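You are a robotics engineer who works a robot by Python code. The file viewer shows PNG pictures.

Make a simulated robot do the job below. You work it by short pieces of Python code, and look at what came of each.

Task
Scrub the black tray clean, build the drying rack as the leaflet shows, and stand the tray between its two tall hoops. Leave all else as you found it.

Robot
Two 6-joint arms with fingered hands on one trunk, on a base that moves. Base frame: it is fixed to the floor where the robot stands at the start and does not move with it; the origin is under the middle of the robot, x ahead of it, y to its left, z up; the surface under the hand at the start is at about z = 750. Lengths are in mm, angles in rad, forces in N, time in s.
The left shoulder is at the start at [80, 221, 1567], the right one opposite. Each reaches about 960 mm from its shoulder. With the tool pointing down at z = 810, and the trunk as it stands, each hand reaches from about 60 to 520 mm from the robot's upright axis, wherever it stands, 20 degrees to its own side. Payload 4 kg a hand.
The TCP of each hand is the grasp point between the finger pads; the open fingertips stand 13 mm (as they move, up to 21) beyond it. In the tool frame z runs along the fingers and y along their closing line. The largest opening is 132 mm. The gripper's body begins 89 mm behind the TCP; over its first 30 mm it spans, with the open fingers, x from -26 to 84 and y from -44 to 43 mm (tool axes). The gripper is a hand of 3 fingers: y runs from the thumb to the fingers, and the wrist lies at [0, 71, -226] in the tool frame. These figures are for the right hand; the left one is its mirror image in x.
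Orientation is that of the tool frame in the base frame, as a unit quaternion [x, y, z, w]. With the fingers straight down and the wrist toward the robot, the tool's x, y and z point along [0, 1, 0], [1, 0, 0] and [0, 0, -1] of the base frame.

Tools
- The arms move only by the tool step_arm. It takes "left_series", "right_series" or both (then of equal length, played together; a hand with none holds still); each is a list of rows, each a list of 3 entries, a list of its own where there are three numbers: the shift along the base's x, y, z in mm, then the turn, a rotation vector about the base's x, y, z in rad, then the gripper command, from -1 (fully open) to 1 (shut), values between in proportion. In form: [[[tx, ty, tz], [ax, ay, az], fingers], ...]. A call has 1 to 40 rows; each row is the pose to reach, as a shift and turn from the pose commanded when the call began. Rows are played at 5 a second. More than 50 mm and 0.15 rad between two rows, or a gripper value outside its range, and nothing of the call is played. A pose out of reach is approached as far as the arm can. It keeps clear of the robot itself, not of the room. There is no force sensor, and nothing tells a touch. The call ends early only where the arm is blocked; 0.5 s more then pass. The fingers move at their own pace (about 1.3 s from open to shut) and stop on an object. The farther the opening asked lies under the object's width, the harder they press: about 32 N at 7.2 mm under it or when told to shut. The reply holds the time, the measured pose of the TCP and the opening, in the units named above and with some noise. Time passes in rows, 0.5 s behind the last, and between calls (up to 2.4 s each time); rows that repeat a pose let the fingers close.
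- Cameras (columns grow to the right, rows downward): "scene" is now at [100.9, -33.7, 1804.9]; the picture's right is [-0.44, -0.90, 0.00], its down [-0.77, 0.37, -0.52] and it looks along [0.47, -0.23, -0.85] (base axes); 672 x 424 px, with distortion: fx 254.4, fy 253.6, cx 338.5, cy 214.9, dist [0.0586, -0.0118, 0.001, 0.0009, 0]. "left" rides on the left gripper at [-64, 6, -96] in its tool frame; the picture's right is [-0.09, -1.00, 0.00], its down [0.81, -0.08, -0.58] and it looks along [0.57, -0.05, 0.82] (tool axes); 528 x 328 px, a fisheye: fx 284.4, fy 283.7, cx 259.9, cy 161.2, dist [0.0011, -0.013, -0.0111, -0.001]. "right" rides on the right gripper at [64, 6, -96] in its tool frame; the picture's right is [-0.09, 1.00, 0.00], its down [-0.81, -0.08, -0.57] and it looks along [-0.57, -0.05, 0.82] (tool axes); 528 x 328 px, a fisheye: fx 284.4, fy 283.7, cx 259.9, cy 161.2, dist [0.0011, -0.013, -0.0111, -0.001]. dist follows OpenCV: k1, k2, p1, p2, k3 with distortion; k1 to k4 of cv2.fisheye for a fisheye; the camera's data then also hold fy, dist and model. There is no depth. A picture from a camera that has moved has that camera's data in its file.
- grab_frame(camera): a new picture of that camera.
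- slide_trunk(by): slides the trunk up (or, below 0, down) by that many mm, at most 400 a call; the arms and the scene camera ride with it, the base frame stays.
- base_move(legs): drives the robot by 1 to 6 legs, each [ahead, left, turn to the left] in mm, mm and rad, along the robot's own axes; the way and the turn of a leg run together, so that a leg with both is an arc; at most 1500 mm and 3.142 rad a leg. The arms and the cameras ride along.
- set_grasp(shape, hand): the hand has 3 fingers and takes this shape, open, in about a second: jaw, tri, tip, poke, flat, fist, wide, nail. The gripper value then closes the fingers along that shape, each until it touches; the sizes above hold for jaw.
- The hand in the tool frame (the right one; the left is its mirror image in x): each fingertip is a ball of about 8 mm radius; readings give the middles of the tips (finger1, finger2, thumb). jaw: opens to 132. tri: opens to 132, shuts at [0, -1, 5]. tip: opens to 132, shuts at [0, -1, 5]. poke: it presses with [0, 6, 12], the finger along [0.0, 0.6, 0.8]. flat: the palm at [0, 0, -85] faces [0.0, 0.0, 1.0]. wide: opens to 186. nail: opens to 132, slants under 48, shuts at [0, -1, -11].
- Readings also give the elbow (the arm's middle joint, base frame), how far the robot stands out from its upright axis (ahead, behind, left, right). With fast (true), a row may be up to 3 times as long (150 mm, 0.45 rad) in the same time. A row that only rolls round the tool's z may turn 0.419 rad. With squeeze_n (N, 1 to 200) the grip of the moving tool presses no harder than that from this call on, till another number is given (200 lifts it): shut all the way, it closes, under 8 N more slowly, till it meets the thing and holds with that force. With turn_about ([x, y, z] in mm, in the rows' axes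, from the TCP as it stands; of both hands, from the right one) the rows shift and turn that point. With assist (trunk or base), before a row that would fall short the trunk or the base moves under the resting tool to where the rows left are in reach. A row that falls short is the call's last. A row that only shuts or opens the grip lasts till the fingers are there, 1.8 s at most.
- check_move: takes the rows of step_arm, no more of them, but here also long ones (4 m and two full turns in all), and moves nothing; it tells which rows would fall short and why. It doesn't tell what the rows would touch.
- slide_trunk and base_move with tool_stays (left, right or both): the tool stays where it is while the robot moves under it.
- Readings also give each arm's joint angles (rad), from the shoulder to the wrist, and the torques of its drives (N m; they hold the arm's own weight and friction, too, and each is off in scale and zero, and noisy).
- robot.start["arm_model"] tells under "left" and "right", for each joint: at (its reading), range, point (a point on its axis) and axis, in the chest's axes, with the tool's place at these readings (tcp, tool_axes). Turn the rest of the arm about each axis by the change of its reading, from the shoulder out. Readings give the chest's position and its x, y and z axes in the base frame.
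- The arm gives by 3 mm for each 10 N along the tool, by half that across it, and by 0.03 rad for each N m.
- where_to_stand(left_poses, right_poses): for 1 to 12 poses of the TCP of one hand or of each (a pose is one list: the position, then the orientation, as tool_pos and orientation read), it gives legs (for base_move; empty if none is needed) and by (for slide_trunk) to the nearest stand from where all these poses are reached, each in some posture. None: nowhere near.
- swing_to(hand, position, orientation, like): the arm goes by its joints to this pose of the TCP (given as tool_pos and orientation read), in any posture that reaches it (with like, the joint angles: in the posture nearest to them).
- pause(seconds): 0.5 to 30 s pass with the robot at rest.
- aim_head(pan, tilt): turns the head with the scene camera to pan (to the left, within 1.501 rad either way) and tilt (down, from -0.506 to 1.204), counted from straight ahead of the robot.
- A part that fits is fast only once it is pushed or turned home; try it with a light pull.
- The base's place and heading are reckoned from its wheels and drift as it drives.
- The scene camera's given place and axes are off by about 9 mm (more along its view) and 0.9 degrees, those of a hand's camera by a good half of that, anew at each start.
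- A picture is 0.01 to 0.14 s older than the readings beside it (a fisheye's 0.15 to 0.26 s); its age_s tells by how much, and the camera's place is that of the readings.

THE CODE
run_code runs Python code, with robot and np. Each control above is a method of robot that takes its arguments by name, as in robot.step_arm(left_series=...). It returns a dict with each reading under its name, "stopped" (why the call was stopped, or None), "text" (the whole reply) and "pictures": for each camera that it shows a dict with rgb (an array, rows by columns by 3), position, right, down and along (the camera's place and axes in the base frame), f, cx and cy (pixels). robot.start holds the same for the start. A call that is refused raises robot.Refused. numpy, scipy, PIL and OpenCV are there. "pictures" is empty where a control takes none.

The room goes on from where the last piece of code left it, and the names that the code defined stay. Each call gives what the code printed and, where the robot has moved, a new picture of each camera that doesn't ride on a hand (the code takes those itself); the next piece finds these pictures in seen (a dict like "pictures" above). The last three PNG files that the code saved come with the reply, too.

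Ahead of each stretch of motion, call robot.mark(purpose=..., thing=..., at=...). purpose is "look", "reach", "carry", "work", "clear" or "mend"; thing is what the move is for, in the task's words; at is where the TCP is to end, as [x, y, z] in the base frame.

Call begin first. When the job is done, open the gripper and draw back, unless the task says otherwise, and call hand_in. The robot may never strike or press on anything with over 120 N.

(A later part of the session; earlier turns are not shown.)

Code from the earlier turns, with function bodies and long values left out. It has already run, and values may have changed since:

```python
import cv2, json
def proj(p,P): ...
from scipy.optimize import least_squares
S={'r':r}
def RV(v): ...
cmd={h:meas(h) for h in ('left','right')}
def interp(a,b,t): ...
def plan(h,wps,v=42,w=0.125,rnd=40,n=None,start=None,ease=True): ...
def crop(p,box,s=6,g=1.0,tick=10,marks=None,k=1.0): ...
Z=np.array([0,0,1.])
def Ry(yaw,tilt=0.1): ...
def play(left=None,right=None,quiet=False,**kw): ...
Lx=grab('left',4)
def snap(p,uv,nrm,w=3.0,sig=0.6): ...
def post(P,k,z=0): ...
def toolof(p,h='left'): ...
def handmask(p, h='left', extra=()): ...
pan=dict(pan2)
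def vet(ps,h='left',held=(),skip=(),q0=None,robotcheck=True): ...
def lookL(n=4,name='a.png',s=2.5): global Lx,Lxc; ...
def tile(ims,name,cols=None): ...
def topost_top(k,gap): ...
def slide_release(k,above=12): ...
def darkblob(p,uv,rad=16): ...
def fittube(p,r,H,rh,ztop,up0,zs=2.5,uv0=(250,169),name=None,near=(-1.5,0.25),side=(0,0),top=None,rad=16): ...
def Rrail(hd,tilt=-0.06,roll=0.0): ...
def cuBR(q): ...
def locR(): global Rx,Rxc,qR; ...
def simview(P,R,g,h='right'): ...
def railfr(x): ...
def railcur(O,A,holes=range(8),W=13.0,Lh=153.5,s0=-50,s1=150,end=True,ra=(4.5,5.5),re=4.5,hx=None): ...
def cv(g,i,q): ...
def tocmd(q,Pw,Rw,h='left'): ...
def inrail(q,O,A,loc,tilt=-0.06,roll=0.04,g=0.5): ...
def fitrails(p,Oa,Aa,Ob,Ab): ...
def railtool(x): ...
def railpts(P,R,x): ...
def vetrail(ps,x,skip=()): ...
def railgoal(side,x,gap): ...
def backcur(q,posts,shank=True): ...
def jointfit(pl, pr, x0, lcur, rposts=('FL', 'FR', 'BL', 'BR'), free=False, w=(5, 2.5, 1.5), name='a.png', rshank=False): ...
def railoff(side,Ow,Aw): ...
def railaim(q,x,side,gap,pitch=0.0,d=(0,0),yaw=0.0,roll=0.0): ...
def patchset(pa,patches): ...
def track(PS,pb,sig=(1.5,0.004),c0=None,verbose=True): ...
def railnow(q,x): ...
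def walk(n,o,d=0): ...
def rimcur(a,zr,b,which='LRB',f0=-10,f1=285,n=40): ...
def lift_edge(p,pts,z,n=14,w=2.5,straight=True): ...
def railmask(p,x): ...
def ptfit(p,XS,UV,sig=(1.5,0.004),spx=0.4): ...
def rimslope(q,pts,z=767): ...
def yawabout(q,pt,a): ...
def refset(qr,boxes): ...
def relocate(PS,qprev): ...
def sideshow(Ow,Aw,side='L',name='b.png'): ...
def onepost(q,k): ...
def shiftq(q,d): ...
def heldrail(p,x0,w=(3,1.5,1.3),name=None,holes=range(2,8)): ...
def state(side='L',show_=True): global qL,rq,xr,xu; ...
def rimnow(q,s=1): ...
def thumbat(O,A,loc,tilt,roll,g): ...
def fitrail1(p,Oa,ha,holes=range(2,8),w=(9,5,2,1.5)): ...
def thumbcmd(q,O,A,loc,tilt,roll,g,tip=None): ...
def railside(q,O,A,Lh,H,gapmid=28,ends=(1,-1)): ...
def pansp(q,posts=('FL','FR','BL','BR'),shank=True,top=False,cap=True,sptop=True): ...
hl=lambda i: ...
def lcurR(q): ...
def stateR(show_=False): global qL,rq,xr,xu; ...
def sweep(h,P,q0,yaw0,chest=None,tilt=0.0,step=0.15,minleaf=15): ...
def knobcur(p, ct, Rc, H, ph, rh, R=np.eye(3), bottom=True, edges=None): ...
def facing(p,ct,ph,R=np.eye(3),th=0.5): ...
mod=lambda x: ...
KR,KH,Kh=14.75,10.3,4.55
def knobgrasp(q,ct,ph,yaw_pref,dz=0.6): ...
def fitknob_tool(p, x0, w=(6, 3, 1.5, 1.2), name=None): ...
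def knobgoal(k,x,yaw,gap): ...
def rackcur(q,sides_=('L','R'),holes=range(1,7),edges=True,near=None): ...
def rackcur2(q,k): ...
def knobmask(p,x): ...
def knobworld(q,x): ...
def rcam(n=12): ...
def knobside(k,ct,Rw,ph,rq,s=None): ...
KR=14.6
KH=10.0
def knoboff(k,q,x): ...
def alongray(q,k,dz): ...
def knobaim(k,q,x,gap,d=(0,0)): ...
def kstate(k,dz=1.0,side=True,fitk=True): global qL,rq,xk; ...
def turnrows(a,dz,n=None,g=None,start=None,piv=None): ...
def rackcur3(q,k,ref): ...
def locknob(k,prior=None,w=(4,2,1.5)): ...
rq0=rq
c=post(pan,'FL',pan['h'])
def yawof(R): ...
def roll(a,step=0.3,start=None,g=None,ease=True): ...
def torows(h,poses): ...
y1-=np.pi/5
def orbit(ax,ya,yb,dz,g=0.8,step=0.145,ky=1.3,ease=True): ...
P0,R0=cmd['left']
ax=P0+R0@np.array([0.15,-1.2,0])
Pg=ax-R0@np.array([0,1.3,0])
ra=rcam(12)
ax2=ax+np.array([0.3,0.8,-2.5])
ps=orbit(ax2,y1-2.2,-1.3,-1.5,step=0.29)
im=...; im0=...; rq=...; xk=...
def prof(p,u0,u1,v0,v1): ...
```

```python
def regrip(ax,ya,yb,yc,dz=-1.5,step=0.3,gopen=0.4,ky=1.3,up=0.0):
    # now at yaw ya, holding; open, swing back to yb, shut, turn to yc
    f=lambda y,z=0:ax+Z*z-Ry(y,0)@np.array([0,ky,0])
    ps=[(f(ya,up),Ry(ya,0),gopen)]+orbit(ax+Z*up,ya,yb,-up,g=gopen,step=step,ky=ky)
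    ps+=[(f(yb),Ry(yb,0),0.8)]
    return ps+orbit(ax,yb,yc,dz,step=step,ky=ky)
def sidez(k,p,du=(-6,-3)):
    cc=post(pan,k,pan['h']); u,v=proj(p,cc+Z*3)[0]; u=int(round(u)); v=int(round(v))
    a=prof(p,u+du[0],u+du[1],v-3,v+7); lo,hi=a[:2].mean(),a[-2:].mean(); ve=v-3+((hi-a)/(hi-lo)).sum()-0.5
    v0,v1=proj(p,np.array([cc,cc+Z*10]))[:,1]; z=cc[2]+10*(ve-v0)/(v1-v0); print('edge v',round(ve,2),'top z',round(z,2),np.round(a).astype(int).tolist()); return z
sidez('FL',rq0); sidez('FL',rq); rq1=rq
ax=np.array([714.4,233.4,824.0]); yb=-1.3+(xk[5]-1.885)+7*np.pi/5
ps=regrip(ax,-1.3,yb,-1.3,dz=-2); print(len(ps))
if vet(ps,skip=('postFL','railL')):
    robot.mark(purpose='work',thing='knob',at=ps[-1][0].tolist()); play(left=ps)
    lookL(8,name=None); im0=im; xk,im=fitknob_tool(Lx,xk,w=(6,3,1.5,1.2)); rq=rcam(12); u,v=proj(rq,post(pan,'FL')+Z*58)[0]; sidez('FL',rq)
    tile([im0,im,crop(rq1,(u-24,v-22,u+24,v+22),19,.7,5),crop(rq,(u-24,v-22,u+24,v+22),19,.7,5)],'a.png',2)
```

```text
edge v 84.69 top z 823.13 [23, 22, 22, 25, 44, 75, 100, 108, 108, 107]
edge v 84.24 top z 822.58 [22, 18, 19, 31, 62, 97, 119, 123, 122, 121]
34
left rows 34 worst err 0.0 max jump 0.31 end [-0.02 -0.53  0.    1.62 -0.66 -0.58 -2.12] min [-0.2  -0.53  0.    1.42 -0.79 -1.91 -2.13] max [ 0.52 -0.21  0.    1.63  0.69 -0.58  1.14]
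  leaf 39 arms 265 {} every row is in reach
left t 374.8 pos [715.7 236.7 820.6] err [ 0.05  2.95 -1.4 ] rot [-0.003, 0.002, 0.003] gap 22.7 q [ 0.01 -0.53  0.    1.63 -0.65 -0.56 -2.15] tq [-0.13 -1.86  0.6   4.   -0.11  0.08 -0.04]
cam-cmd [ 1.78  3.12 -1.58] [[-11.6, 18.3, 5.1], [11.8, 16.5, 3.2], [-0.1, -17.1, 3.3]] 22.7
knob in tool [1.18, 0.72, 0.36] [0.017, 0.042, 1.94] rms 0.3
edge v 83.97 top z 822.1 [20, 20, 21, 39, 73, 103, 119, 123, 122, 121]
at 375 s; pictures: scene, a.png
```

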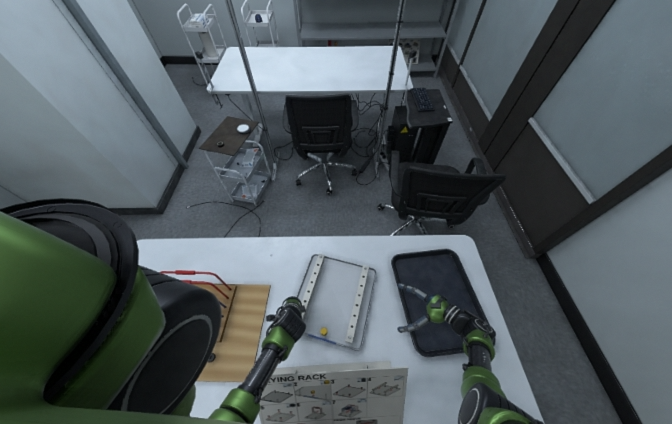

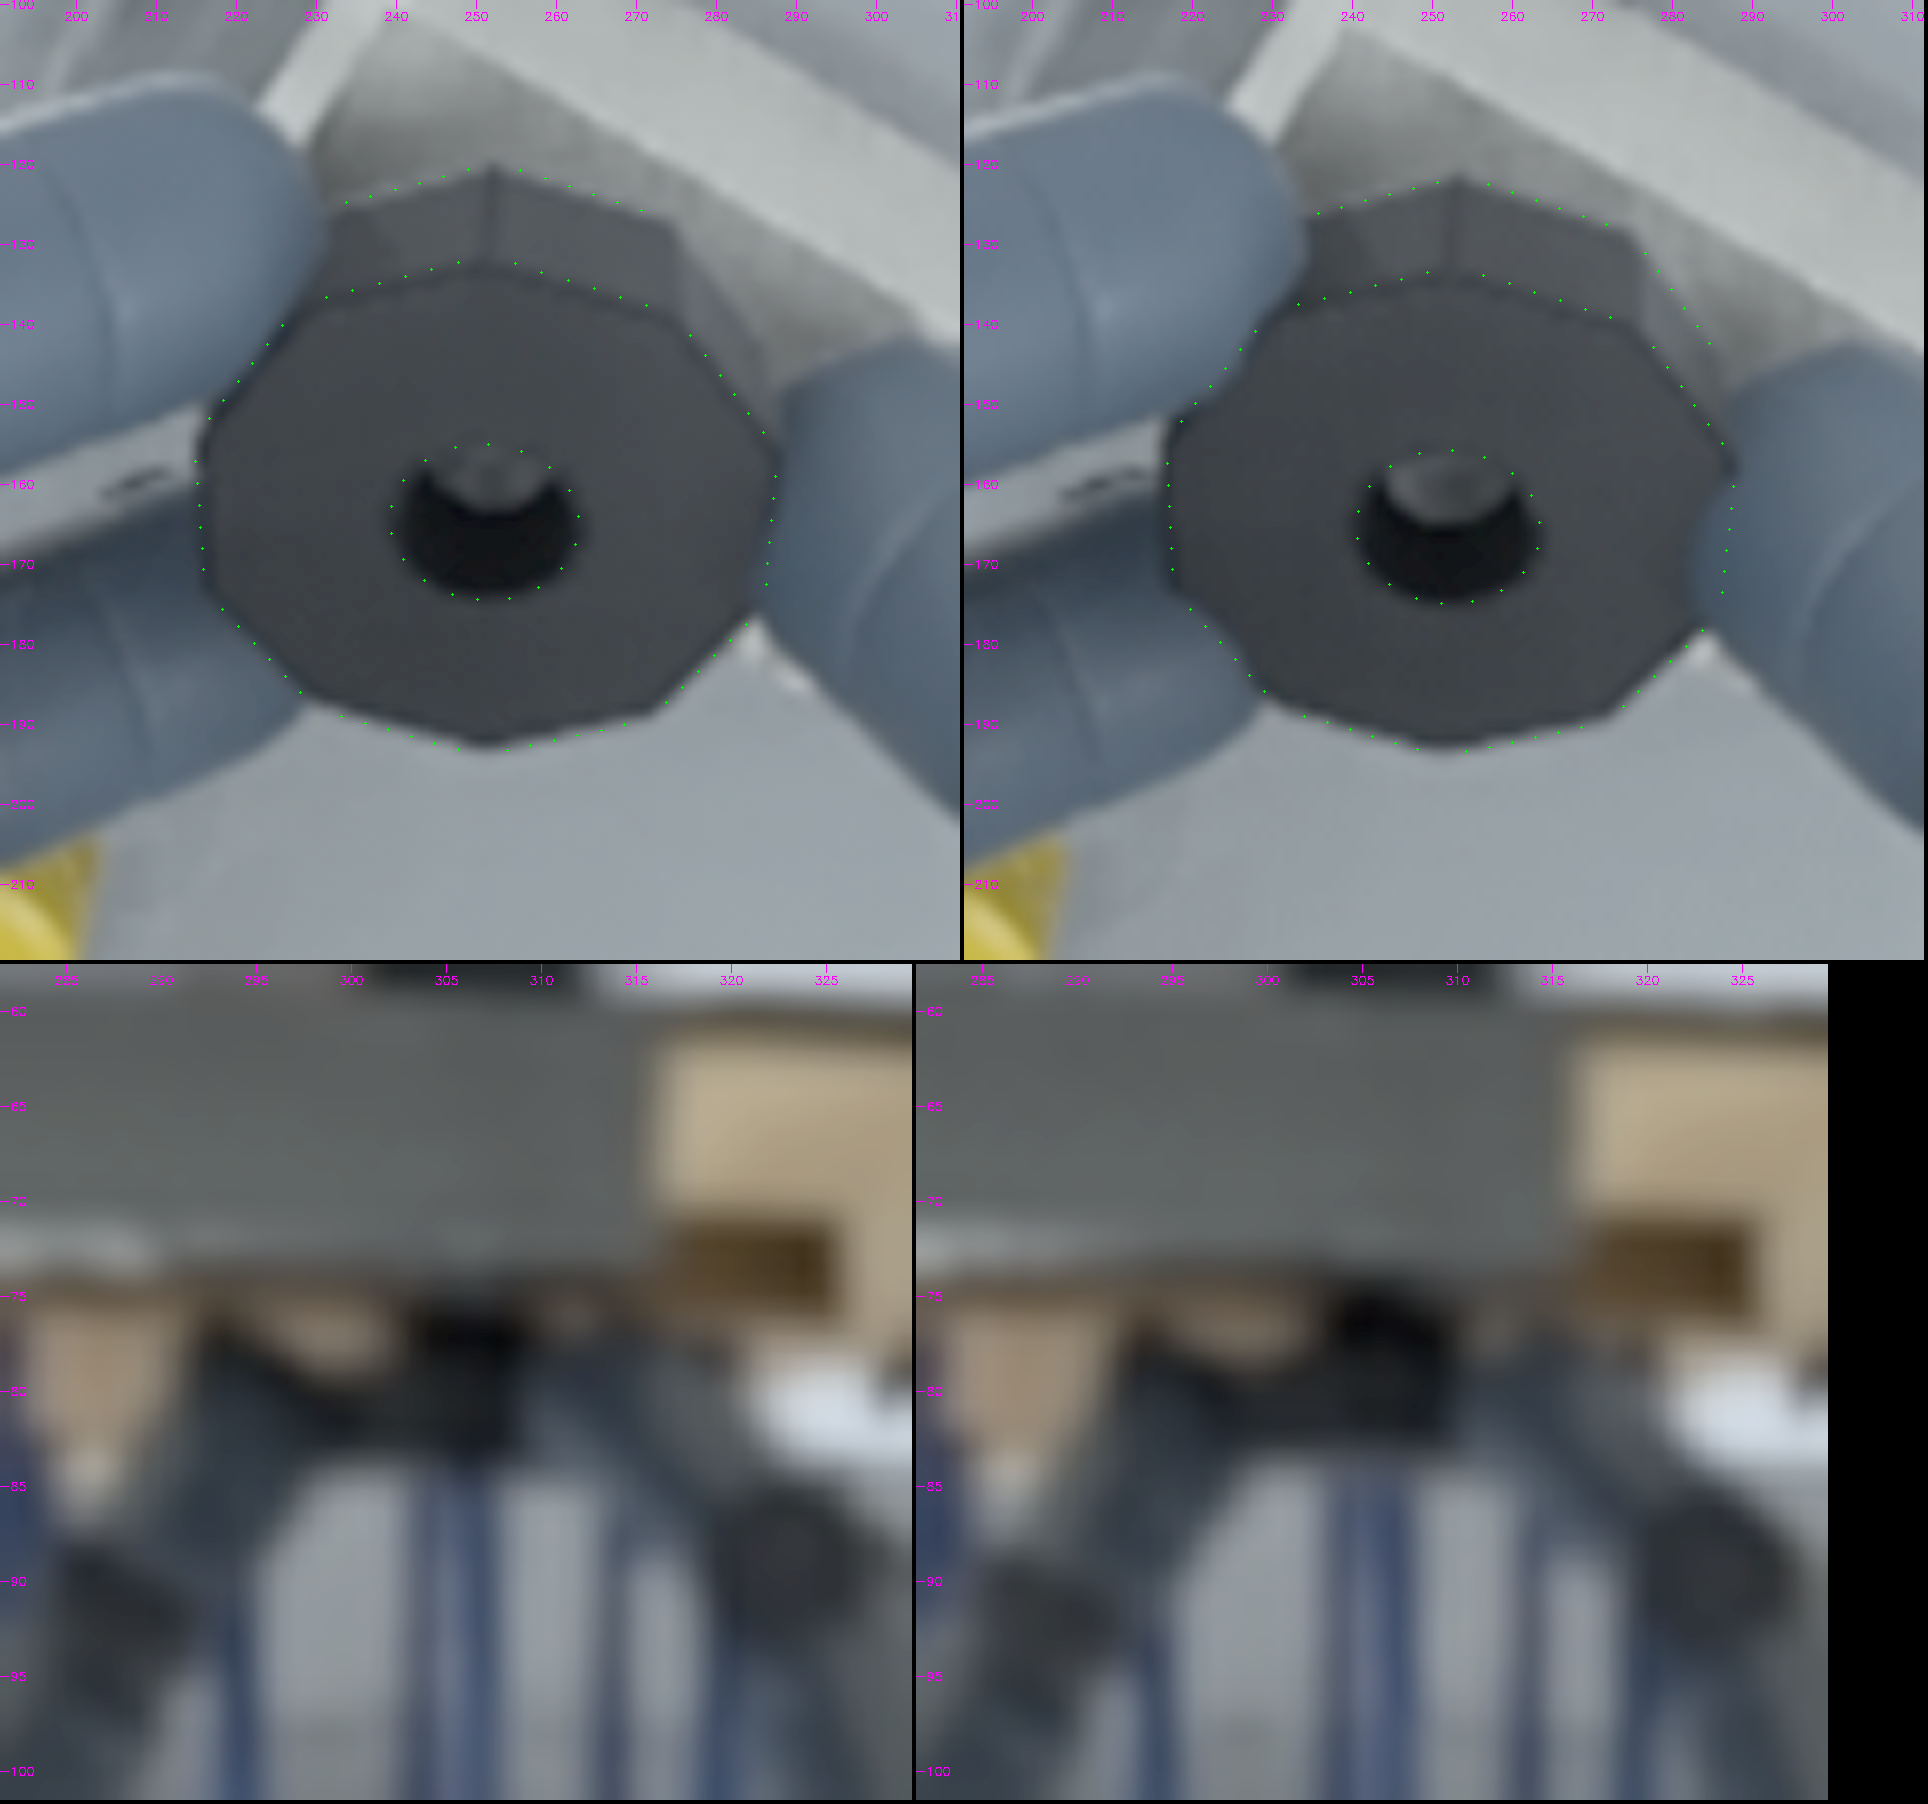

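```python
def stroke(k,ax,ya,nfl,yc,dz=-1.5,**kw):
    global xk,rq,im,rq1
    yb=ya+((xk[5]-1.885+np.pi/10)%(np.pi/5)-np.pi/10)+nfl*np.pi/5
    ps=regrip(ax,ya,yb,yc,dz=dz); print(len(ps),'turn',round(yb-yc,2))
    if vet(ps,skip=('post'+k,'rail'+k[1])):
        robot.mark(purpose='work',thing='knob',at=ps[-1][0].tolist()); play(left=ps,**kw); rq1=rq
        lookL(8,name=None); im0=im; xk,im=fitknob_tool(Lx,xk,w=(6,3,1.5,1.2)); rq=rcam(12); u,v=proj(rq,post(pan,k)+Z*58)[0]; sidez(k,rq)
        tile([im0,im,crop(rq1,(u-24,v-22,u+24,v+22),19,.7,5),crop(rq,(u-24,v-22,u+24,v+22),19,.7,5)],'a.png',2)
stroke('FL',np.array([714.4,233.2,822.3]),-1.3,7,-1.3)
```

```text
34 turn 4.45
left rows 34 worst err 0.0 max jump 0.31 end [-0.02 -0.53  0.    1.62 -0.66 -0.58 -2.12] min [-0.2  -0.53  0.    1.42 -0.79 -1.9  -2.12] max [ 0.53 -0.22  0.    1.63  0.68 -0.58  1.13]
  leaf 38 arms 265 {} every row is in reach
left t 384.6 pos [715.2 235.8 818.7] err [-0.45  2.25 -2.1 ] rot [-0.004, 0.001, 0.0] gap 22.5 q [-0.   -0.53  0.    1.62 -0.66 -0.56 -2.13] tq [-0.38 -1.42  0.56  5.1  -0.33  0.27 -0.05]
cam-cmd [ 2.25  1.54 -1.5 ] [[-11.6, 18.3, 5.1], [12.2, 17.1, 5.4], [0.1, -19.5, 3.2]] 22.5
knob in tool [-0.43, 0.51, -1.99] [0.011, 0.034, 1.858] rms 0.31
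edge v 83.33 top z 820.99 [19, 20, 26, 53, 85, 104, 109, 108, 108, 107]
at 385 s; pictures: scene, a.png
```

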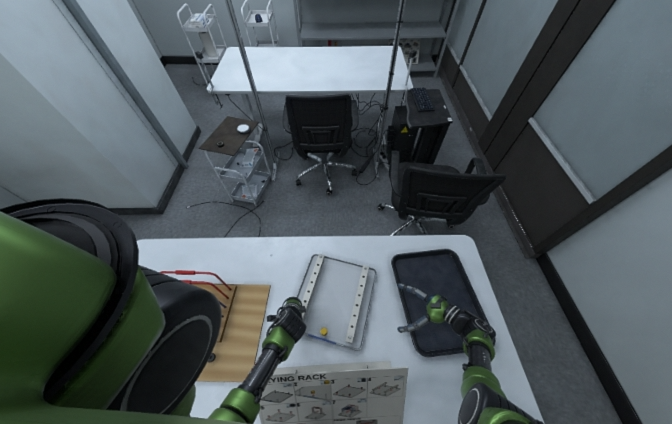

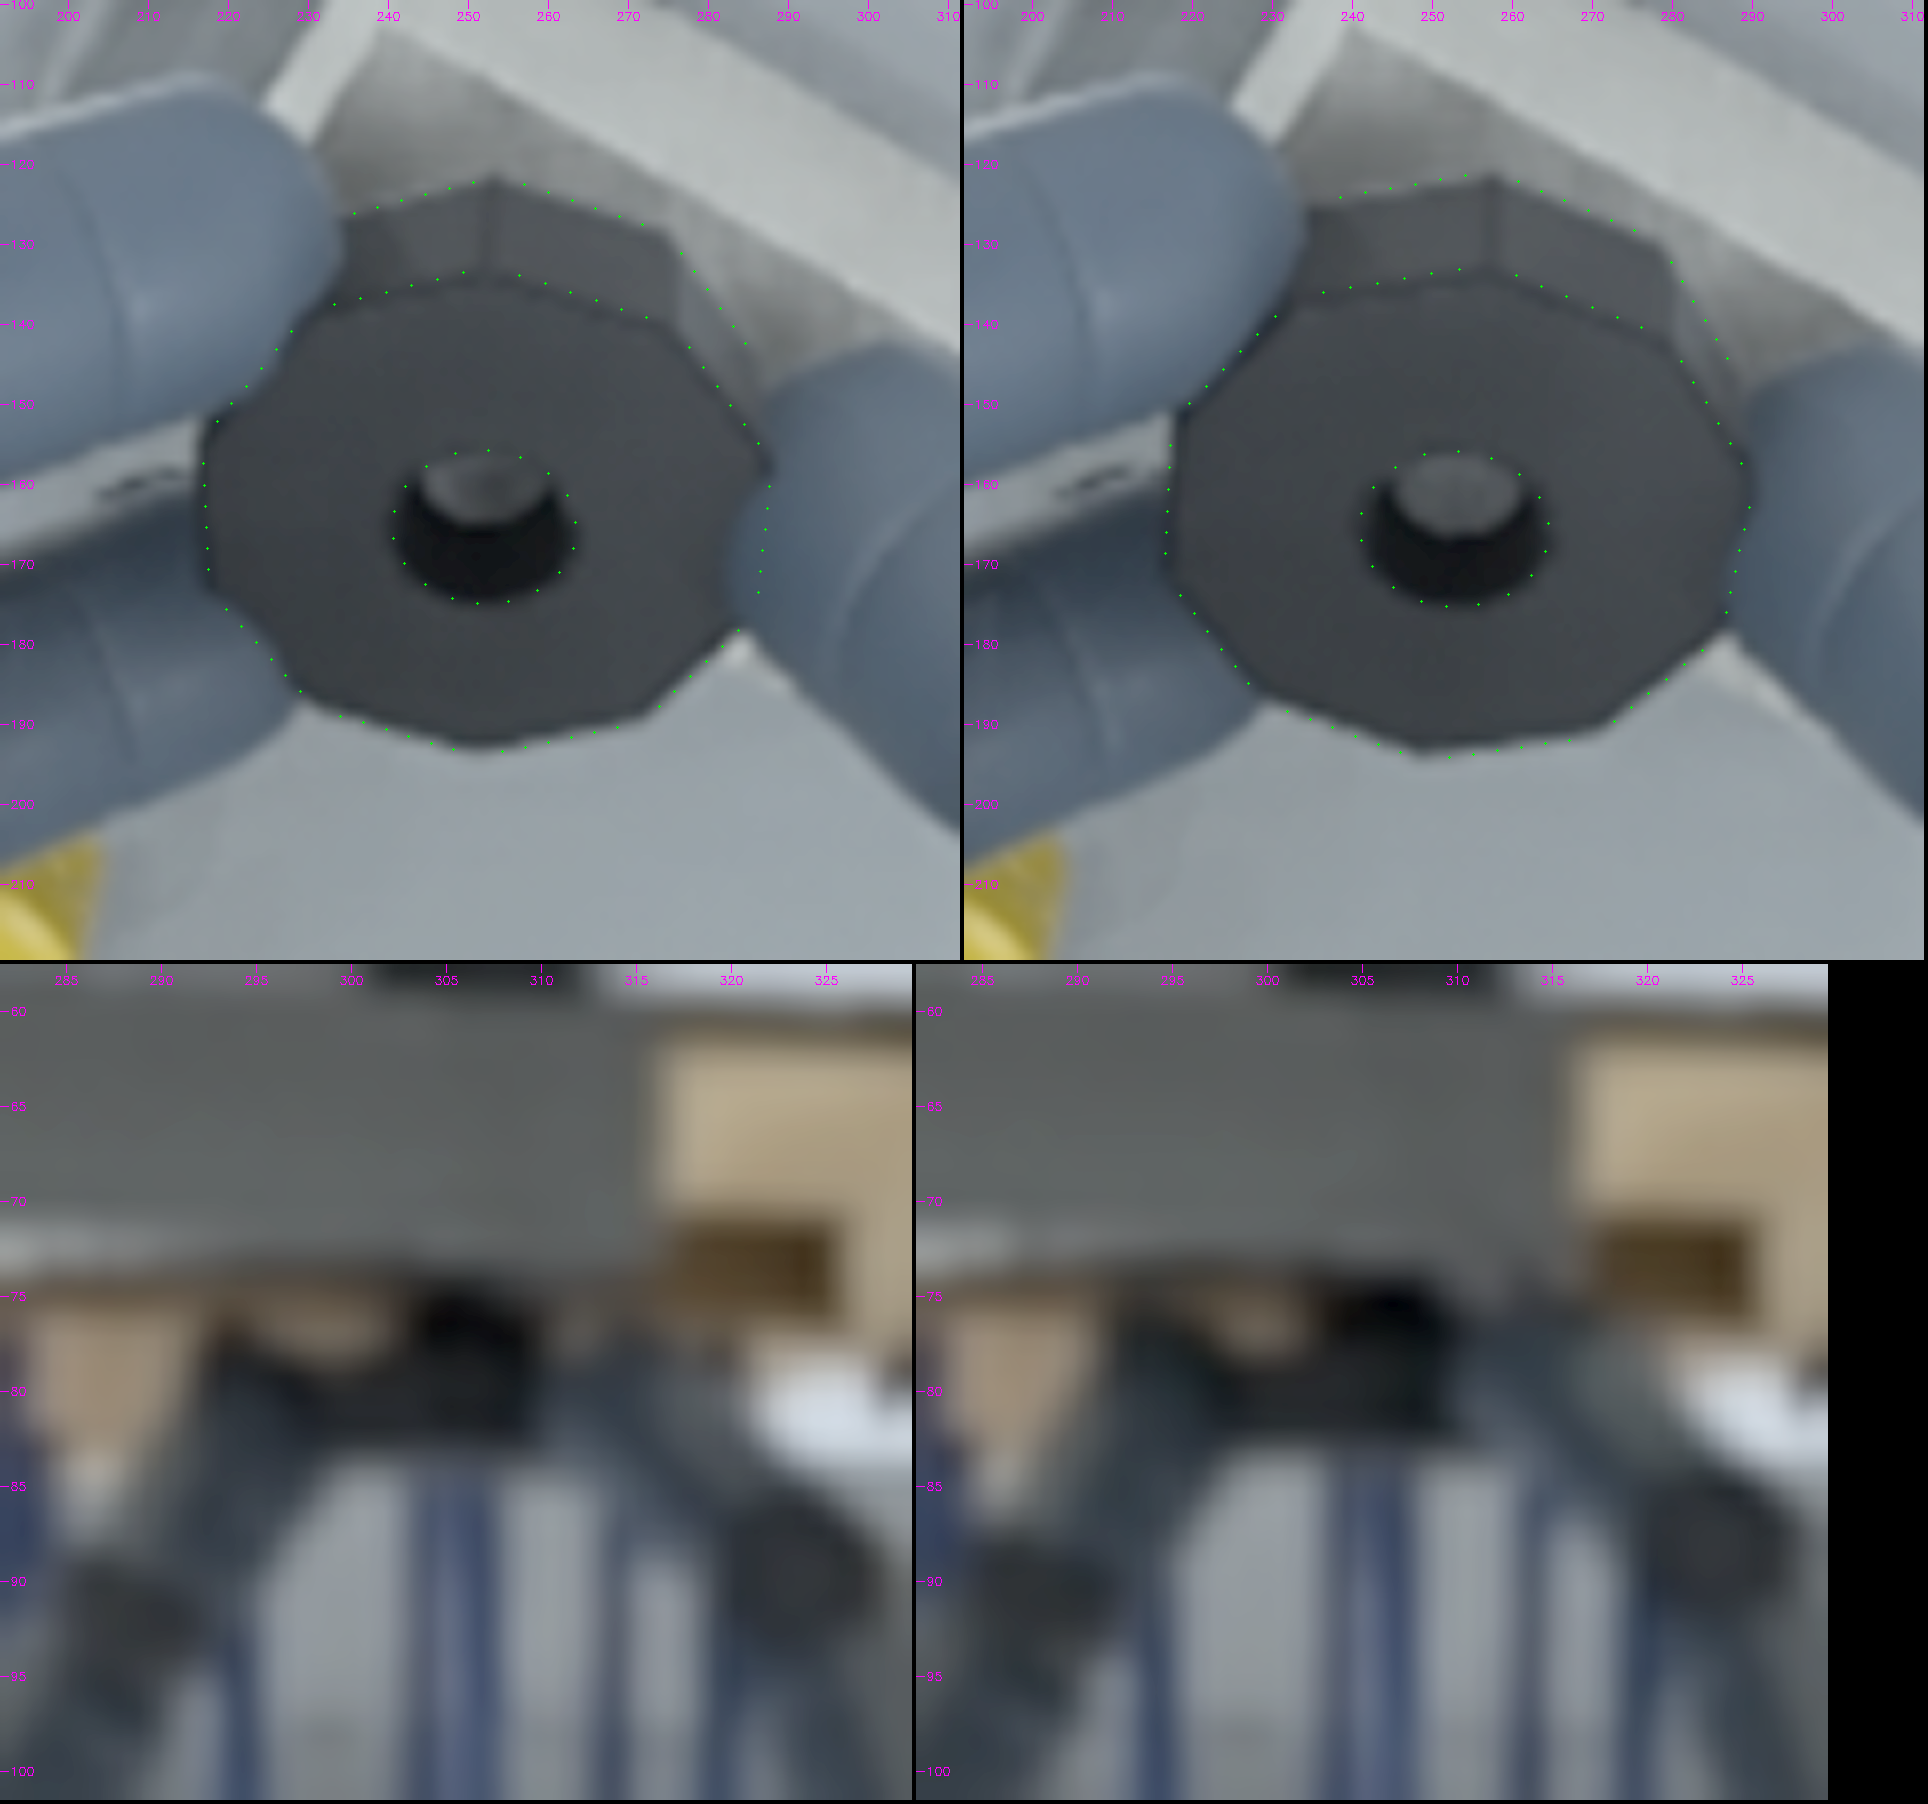

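```python
TH=np.array([0.2,-31.9,3.9])   # thumb ball centre in the tool at g=0.3
def Rthumb(yaw,t=0.17,f=0.0):  # thumb side lowest; f: extra lean about the closing line
    return Ry(yaw,0)@RV(np.array([-t,0,0]))@RV(np.array([0,f,0]))
P0,R0=cmd['left']; Rs=Rthumb(-1.3); print('thumb/finger z',(Rs@TH)[2],(Rs@np.array([12,31.5,4.8]))[2])
axw=P0+R0@np.array([-0.2,0.9,0]); ztop=821.0+1.7      # knob axis and top, in command coordinates
out=-R0[:,1]; a0=np.arctan2(out[1],out[0])
tipc=lambda ax,a,r,z:np.array([ax[0]+r*np.cos(a),ax[1]+r*np.sin(a),z])
Ph=tipc(axw,a0,9.5,ztop+7.5+3.5)-Rs@TH
ps=[(P0+Z*1,R0,0.3)]+plan('left',[(P0+Z*15-out*3,interp((P0,R0,0),(P0,Rs,0),.4)[1],0.3),(Ph,Rs,0.3)],start=(P0+Z*1,R0,0.3),v=14,rnd=6)
for p,R,g in ps:
    t=p+R@TH; print(np.round([np.linalg.norm((t-axw)[:2]),t[2]-ztop],1),end=' ')
if vet(ps,skip=('postFL','railL')):
    robot.mark(purpose='reach',thing='knob',at=Ph.tolist()); play(left=ps,squeeze_n=30); lookL(8)
```

```text
thumb/finger z -9.240697526184459 0.5984371144444827
[32.8 -4.8] [31.3  0.5] [24.9  7.9] [13.5 10.2] [ 9.5 11. ] left rows 5 worst err 0.0 max jump 0.13 end [ 0.04 -0.54  0.    1.73 -0.36 -0.75 -2.44] min [-0.02 -0.54  0.    1.63 -0.66 -0.75 -2.44] max [ 0.04 -0.53  0.    1.73 -0.36 -0.58 -2.12]
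  leaf 38 arms 305 {} every row is in reach
left t 386.8 pos [694.4 230.1 841.8] err [ 0.23  2.1  -1.14] rot [-0.007, 0.002, 0.003] gap 46.2 q [ 0.07 -0.54  0.    1.73 -0.34 -0.74 -2.47] tq [ 0.13 -0.85  0.57  4.6  -0.11  0.34 -0.08]
cam-cmd [ 0.65  2.42 -1.96] [[-11.9, 31.5, 5.0], [12.5, 30.8, 5.0], [0.2, -32.1, 4.4]] 46.2
at 387 s; pictures: scene, a.png
```

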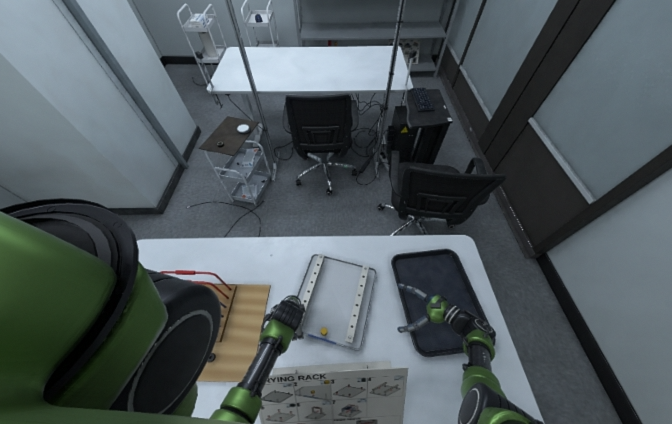

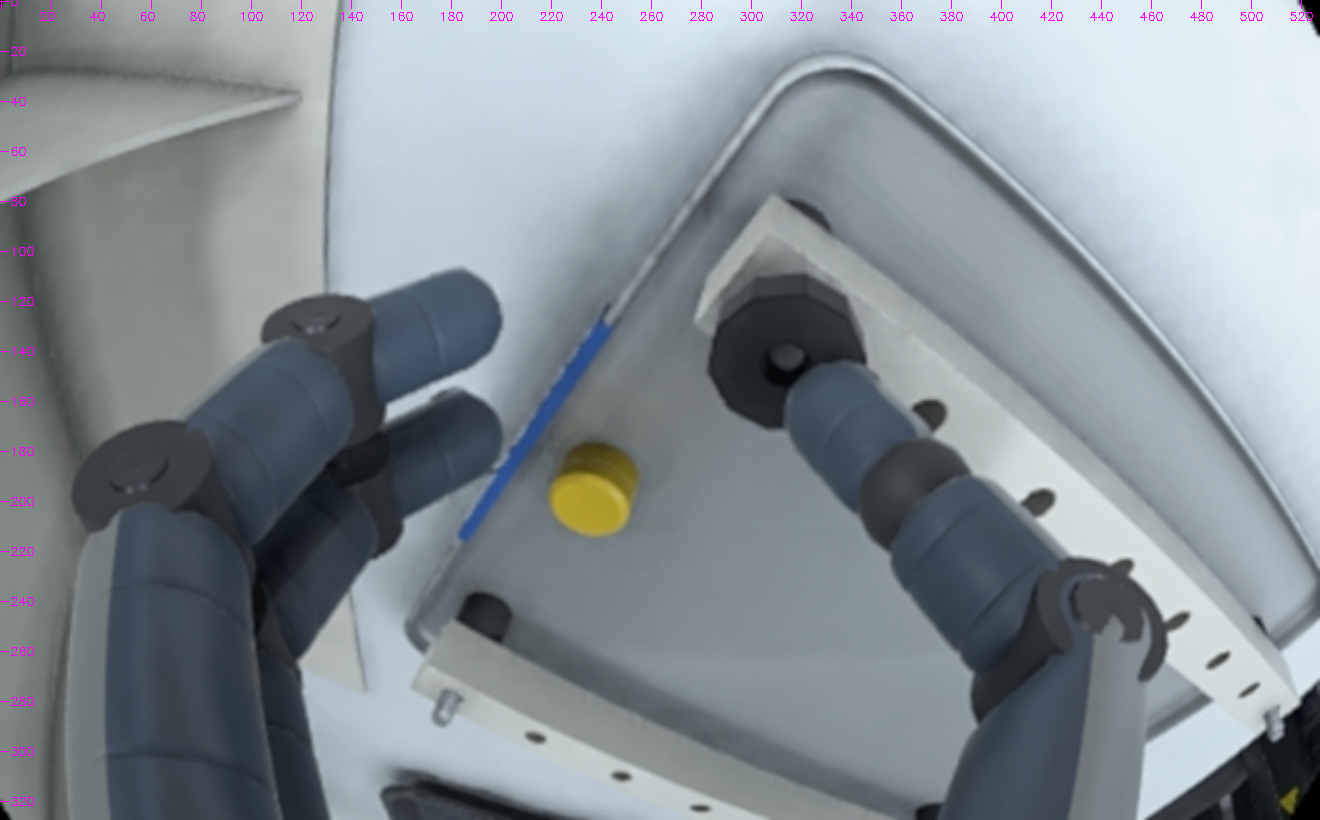

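```python
def knobfit_w(p,ct0,ph0,w=(5,2.5,1.5),fixz=True,sig=0.6):
    # upright knob in the picture's own frame; returns top centre, phase, marks
    m=cv2.erode(handmask(p).astype(np.uint8),np.ones((5,5),np.uint8))>0; x=np.r_[ct0,ph0].astype(float); ed=facing(p,x[:3],x[3],np.eye(3),0.6)
    cv=lambda x:knobcur(p,x[:3],KR,KH,x[3],Kh,np.eye(3),edges=ed)
    for ww in w:
        UV=[];N=[]
        for C in cv(x):
            uv=proj(p,C); t=np.gradient(uv,axis=0); t/=np.linalg.norm(t,axis=1)[:,None]+1e-9; UV.append(uv); N.append(np.c_[t[:,1],-t[:,0]])
        uv=np.vstack(UV); n=np.vstack(N); e,g=snap(p,uv,n,ww); g=np.clip((g-1)/5,0,1)*~m[uv[:,1].astype(int),uv[:,0].astype(int)]
        s=least_squares(lambda x:np.r_[((proj(p,np.vstack(cv(x)))-e)*n).sum(1)*g/0.3,(x[2]-ct0[2])/sig*(5 if fixz else 0.1)],x,loss='soft_l1',x_scale=[1,1,1,.03]); x=s.x
    return x[:3],x[3],proj(p,np.vstack(cv(x))),float(np.sqrt(np.mean(s.fun**2))*.3)
def bestknob(p,ct0,**kw):
    return min((knobfit_w(p,ct0,ph,**kw) for ph in np.arange(3)*np.pi/15),key=lambda r:r[3])
def thumbrel(k,ztop,name='a.png'):
    global rq
    ct,ph,mk,rms=bestknob(Lxc,np.r_[post(pan,k)[:2],ztop]); P_,T_t=toolof(Lxc); t=P_+T_t@np.array(S['r']['left_fingertips'][2]); d=t-ct
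    print('knob',np.round(ct,1),'phase',round(ph%(np.pi/5),3),'rms',round(rms,2),'thumb-knob',np.round(d,1),'r',round(np.linalg.norm(d[:2]),1),'ang',round(np.arctan2(d[1],d[0]),2),'gap',round(d[2]-7.5,1))
    rq=rcam(12); u,v=proj(Lxc,ct)[0]; u2,v2=proj(rq,post(pan,k)+Z*62)[0]; s=24 if k[1]=='L' else 36
    tile([crop(Lxc,(u-55,v-55,u+55,v+55),8,.6,10,marks=mk),crop(rq,(u2-s,v2-s,u2+s,v2+s),int(440/s),.7,5)],name,2); return ct,d
ct,d=thumbrel('FL',821.0)
```

```text
knob [717.2 237.7 821. ] phase 0.563 rms 0.33 thumb-knob [ 7.5  0.8 10.1] r 7.5 ang 0.11 gap 2.6
at 387 s; pictures: a.png
```

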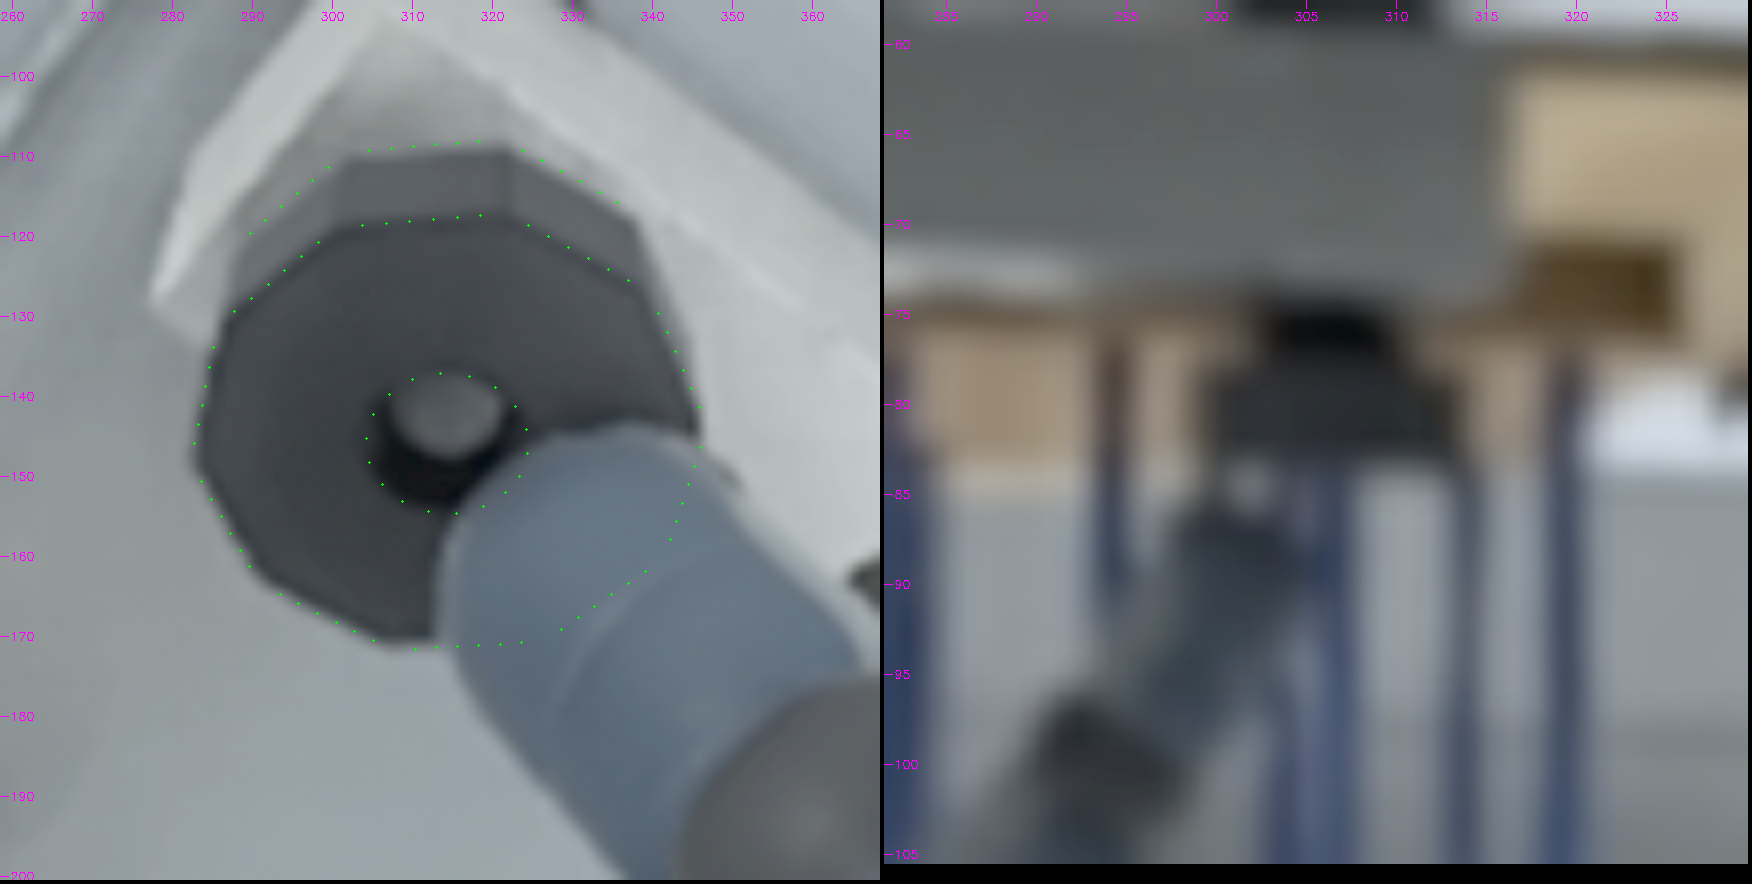

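```python
def crank(axc,z,a0,turns,Rs,Rc=10.5,pitch=1.0,n=8,g=0.3):
    N=int(round(turns*n)); return [(tipc(axc,a0-2*np.pi*i/n,Rc,z-pitch*i/n)-Rs@TH,Rs,g) for i in range(1,N+1)]
tc=cmd['left'][0]+Rs@TH; axc=tc-d+np.array([0.3,0,0]); zc=tc[2]-2.6-3.2; print(axc,axw)
ps=[(tipc(axc,a0,9.8,tc[2]-2)-Rs@TH,Rs,0.3),(tipc(axc,a0,9.8,zc)-Rs@TH,Rs,0.3)]+crank(axc,zc,a0,1,Rs)
if vet(ps,skip=('postFL','railL')):
    robot.mark(purpose='work',thing='knob',at=ps[-1][0].tolist()); play(left=ps); lookL(8,name=None); ct,d=thumbrel('FL',820.3); sidez('FL',rq,(3,6))
```

```text
[716.72 235.25 823.56] [714.73 233.5  820.8 ]
left rows 10 worst err 0.0 max jump 0.08 end [ 0.06 -0.52  0.    1.7  -0.35 -0.73 -2.46] min [-0.05 -0.57  0.    1.7  -0.41 -0.76 -2.51] max [ 0.1  -0.52  0.    1.72 -0.33 -0.71 -2.32]
  leaf 51 arms 303 {} every row is in reach
left t 389.4 pos [694.9 233.2 837.3] err [-2.23  3.19  1.16] rot [-0.0, -0.003, 0.005] gap 43.3 q [ 0.08 -0.53  0.    1.71 -0.34 -0.72 -2.48] tq [-0.78  0.23  0.55  3.59  0.05  0.93  0.11]
cam-cmd [-0.71  2.68  2.25] [[-11.9, 31.5, 5.0], [12.5, 30.8, 5.0], [-0.3, -27.1, 2.3]] 43.3
knob [716.8 235.3 820.6] phase 0.37 rms 0.32 thumb-knob [ 4.9  4.8 11. ] r 6.9 ang 0.78 gap 3.5
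edge v 83.57 top z 822.11 [21, 19, 18, 23, 50, 90, 119, 125, 124, 123]
at 389 s; pictures: scene, a.png
```

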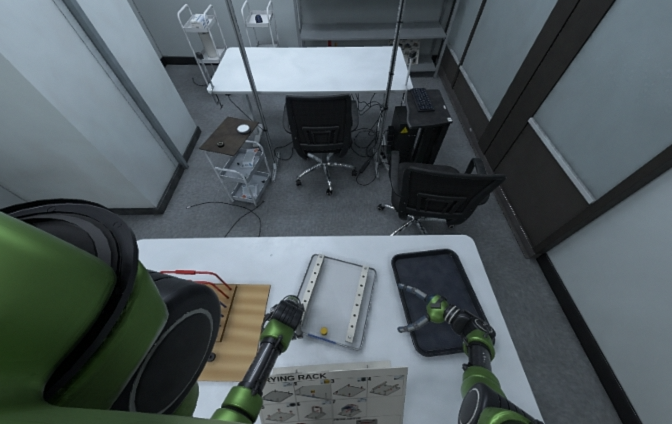

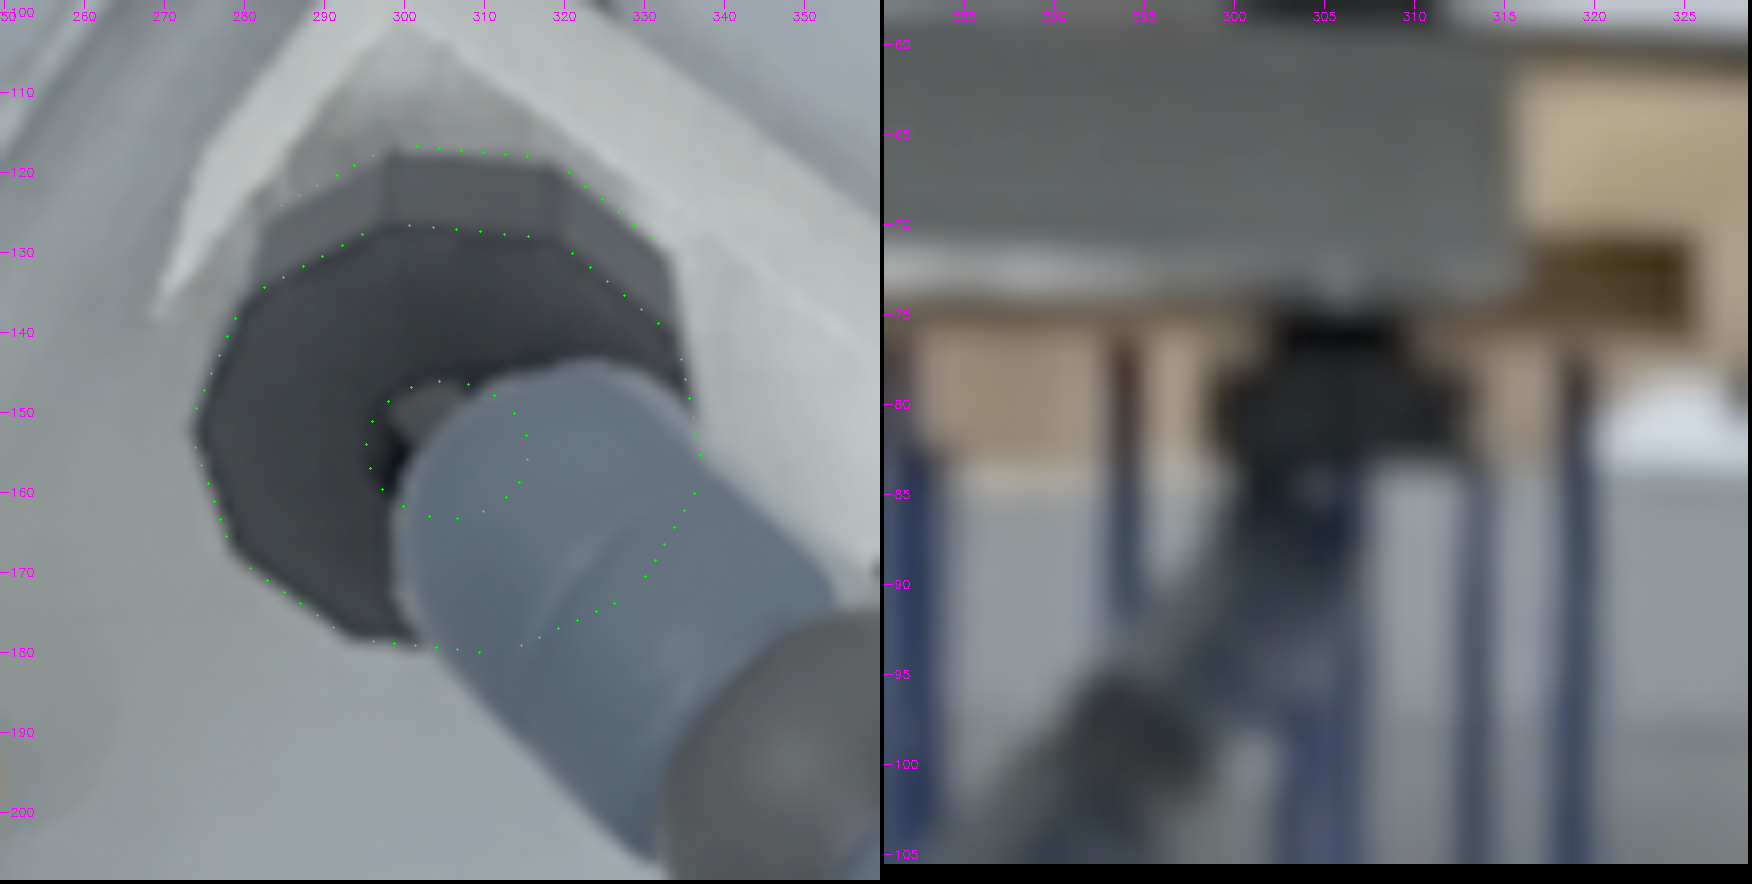

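```python
Lhov=None
robot.mark(purpose='clear',thing='knob',at=Ph.tolist())
play(left=[(cmd['left'][0]+Z*4,Rs,0.3),(Ph+np.array([2,0,1.]),Rs,0.3)]); lookL(8,name=None); ct,d=thumbrel('FL',820.5); sidez('FL',rq,(3,6)); sidez('FL',rq,(-6,-3))
```

```text
left t 390.6 pos [696.5 230.9 842.7] err [ 0.33  2.9  -1.24] rot [-0.004, 0.002, 0.003] gap 48.0 q [ 0.07 -0.54  0.    1.73 -0.33 -0.74 -2.48] tq [-0.14 -1.32  0.56  5.06 -0.12  0.22 -0.08]
cam-cmd [ 1.71  2.31 -3.41] [[-11.9, 31.5, 5.0], [12.5, 30.8, 5.0], [0.1, -33.1, 4.3]] 48.0
knob [716.  236.2 820.3] phase 0.314 rms 0.3 thumb-knob [12.6  2.5 10.3] r 12.9 ang 0.2 gap 2.8
edge v 83.61 top z 821.46 [20, 20, 25, 50, 87, 116, 127, 128, 127, 126]
edge v 82.19 top z 818.95 [19, 19, 27, 56, 89, 109, 112, 106, 96, 87]
at 391 s; pictures: scene, a.png
```

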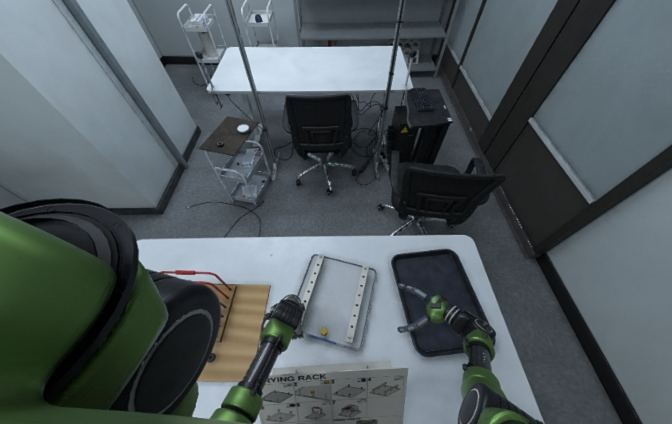

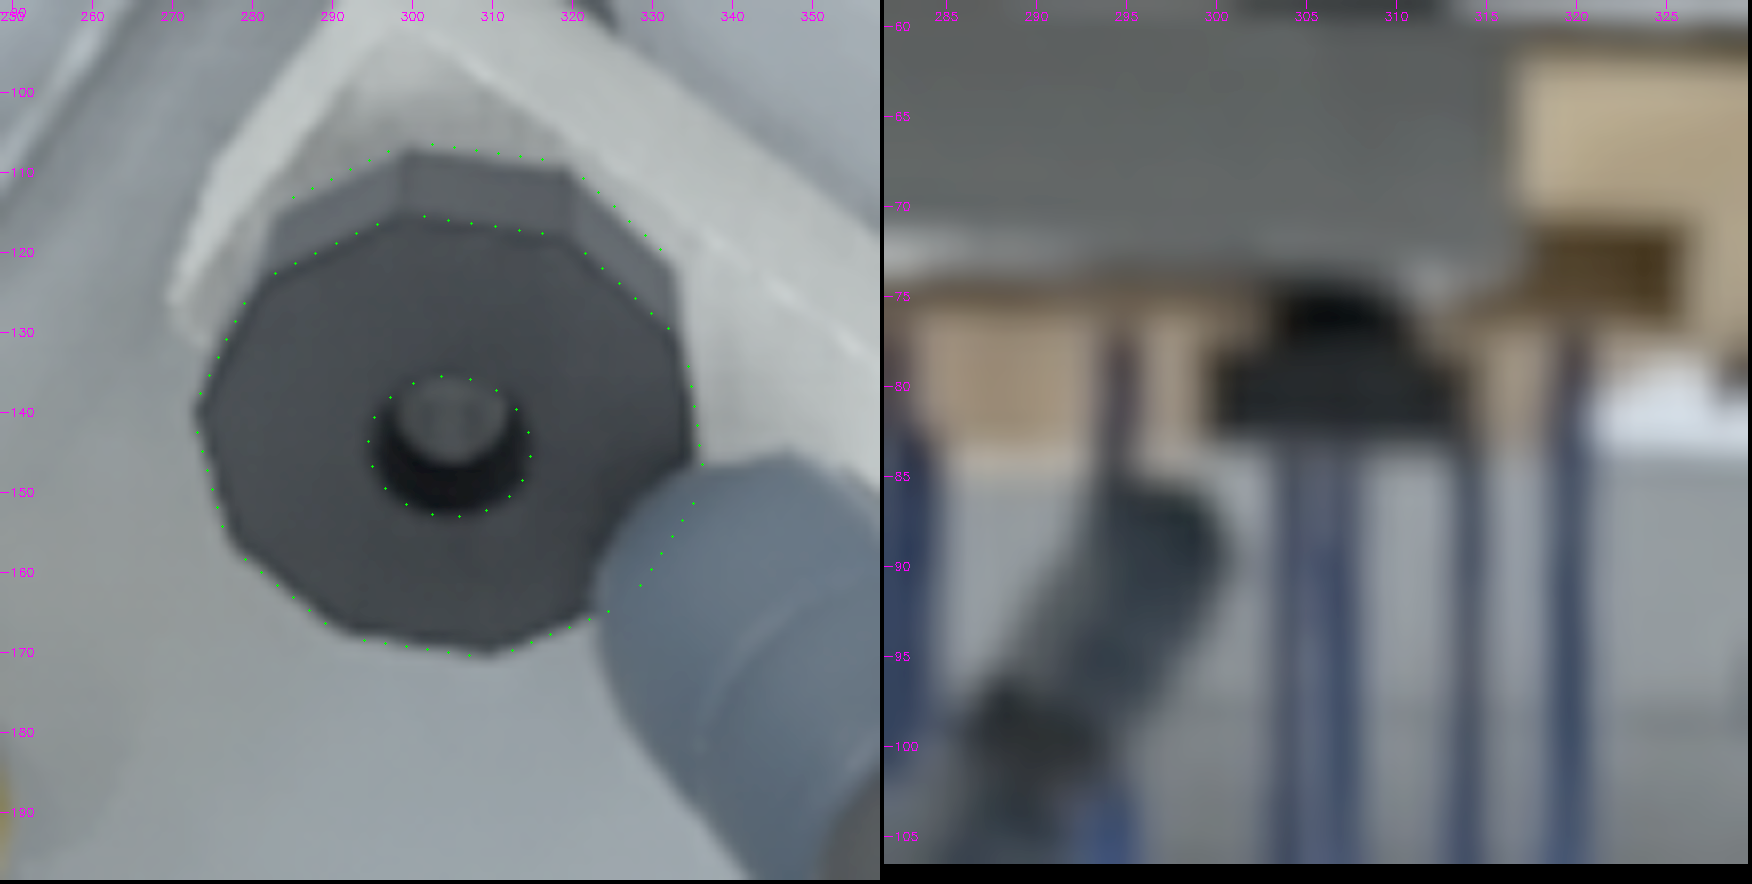

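```python
ph=0.314; yb=ph+np.pi/10-np.pi/2; yb+=np.round((3.2-yb)/(np.pi/5))*np.pi/5; print(yb)
ax=np.array([714.4,233.3,822.0]); f=lambda y,z=0:ax+Z*z-Ry(y,0)@np.array([0,1.3,0])
ps=plan('left',[(f(-1.25,17),Ry(-1.25,0),0.35),(f(-1.15,1),Ry(-1.15,0),0.35)],v=16,rnd=6,ease=False)
for p,R,g in ps:
    print([np.round([np.linalg.norm((p+R@t-ax)[:2]),(p+R@t)[2]-822.2],1).tolist() for t in (TH,np.array([12,31,5]))],end=' ')
ps+=orbit(ax+Z*1,-1.15,yb,-1,g=0.4,step=0.3)+[(f(yb),Ry(yb,0),0.8)]*2+orbit(ax,yb,-1.3,-1.0,step=0.3); print(len(ps))
if vet(ps,skip=('postFL','railL')):
    robot.mark(purpose='work',thing='knob',at=ps[-1][0].tolist()); play(left=ps,squeeze_n=6); rq1=rq
    lookL(8,name=None); im0=im; xk,im=fitknob_tool(Lx,xk,w=(6,3,1.5,1.2)); rq=rcam(12); u,v=proj(rq,post(pan,'FL')+Z*58)[0]; sidez('FL',rq)
    tile([im0,im,crop(rq1,(u-24,v-22,u+24,v+22),19,.7,5),crop(rq,(u-24,v-22,u+24,v+22),19,.7,5)],'a.png',2)
```

```text
3.455592653589793
[[23.5, 12.7], [41.1, 16.5]] [[32.9, 9.1], [32.3, 8.1]] [[33.2, -3.1], [32.0, -4.2]] 39
left rows 39 worst err 0.0 max jump 0.31 end [-0.02 -0.53  0.    1.62 -0.67 -0.58 -2.12] min [-0.2  -0.54  0.    1.42 -0.79 -1.9  -2.27] max [ 0.54 -0.21  0.    1.71  0.75 -0.58  1.32]
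  leaf 38 arms 265 {} every row is in reach
left t 400.0 pos [716.3 236.  819.4] err [ 0.65  2.35 -1.6 ] rot [-0.004, -0.002, 0.0] gap 19.5 q [ 0.01 -0.53  0.    1.62 -0.65 -0.56 -2.14] tq [-0.74 -1.25  0.53  4.85 -0.14  0.43  0.02]
cam-cmd [ 2.1   2.85 -2.89] [[-12.0, 17.5, 4.9], [11.4, 18.5, 6.2], [0.0, -19.6, 3.3]] 19.5
Traceback (most recent call last):
  File "code275", line 9, in <module>
    lookL(8,name=None); im0=im; xk,im=fitknob_tool(Lx,xk,w=(6,3,1.5,1.2)); rq=rcam(12); u,v=proj(rq,post(pan,'FL')+Z*58)[0]; sidez('FL',rq)
                                      ~~~~~~~~~~~~^^^^^^^^^^^^^^^^^^^^^^^
  File "code246", line 7, in fitknob_tool
    pt=intool(p); m=cv2.erode(handmask(p).astype(np.uint8),np.ones((9,9),np.uint8))>0; x=np.array(x0,float); Rf=lambda x:RV([x[3],x[4],0])@Rt_
  File "code147", line 3, in intool
    def intool(p): return mkcam(p,tc['position'],camR(tc))
                                  ~~^^^^^^^^^^^^
IndexError: only integers, slices (`:`), ellipsis (`...`), numpy.newaxis (`None`) and integer or boolean arrays are valid indices
at 400 s; pictures: scene
```

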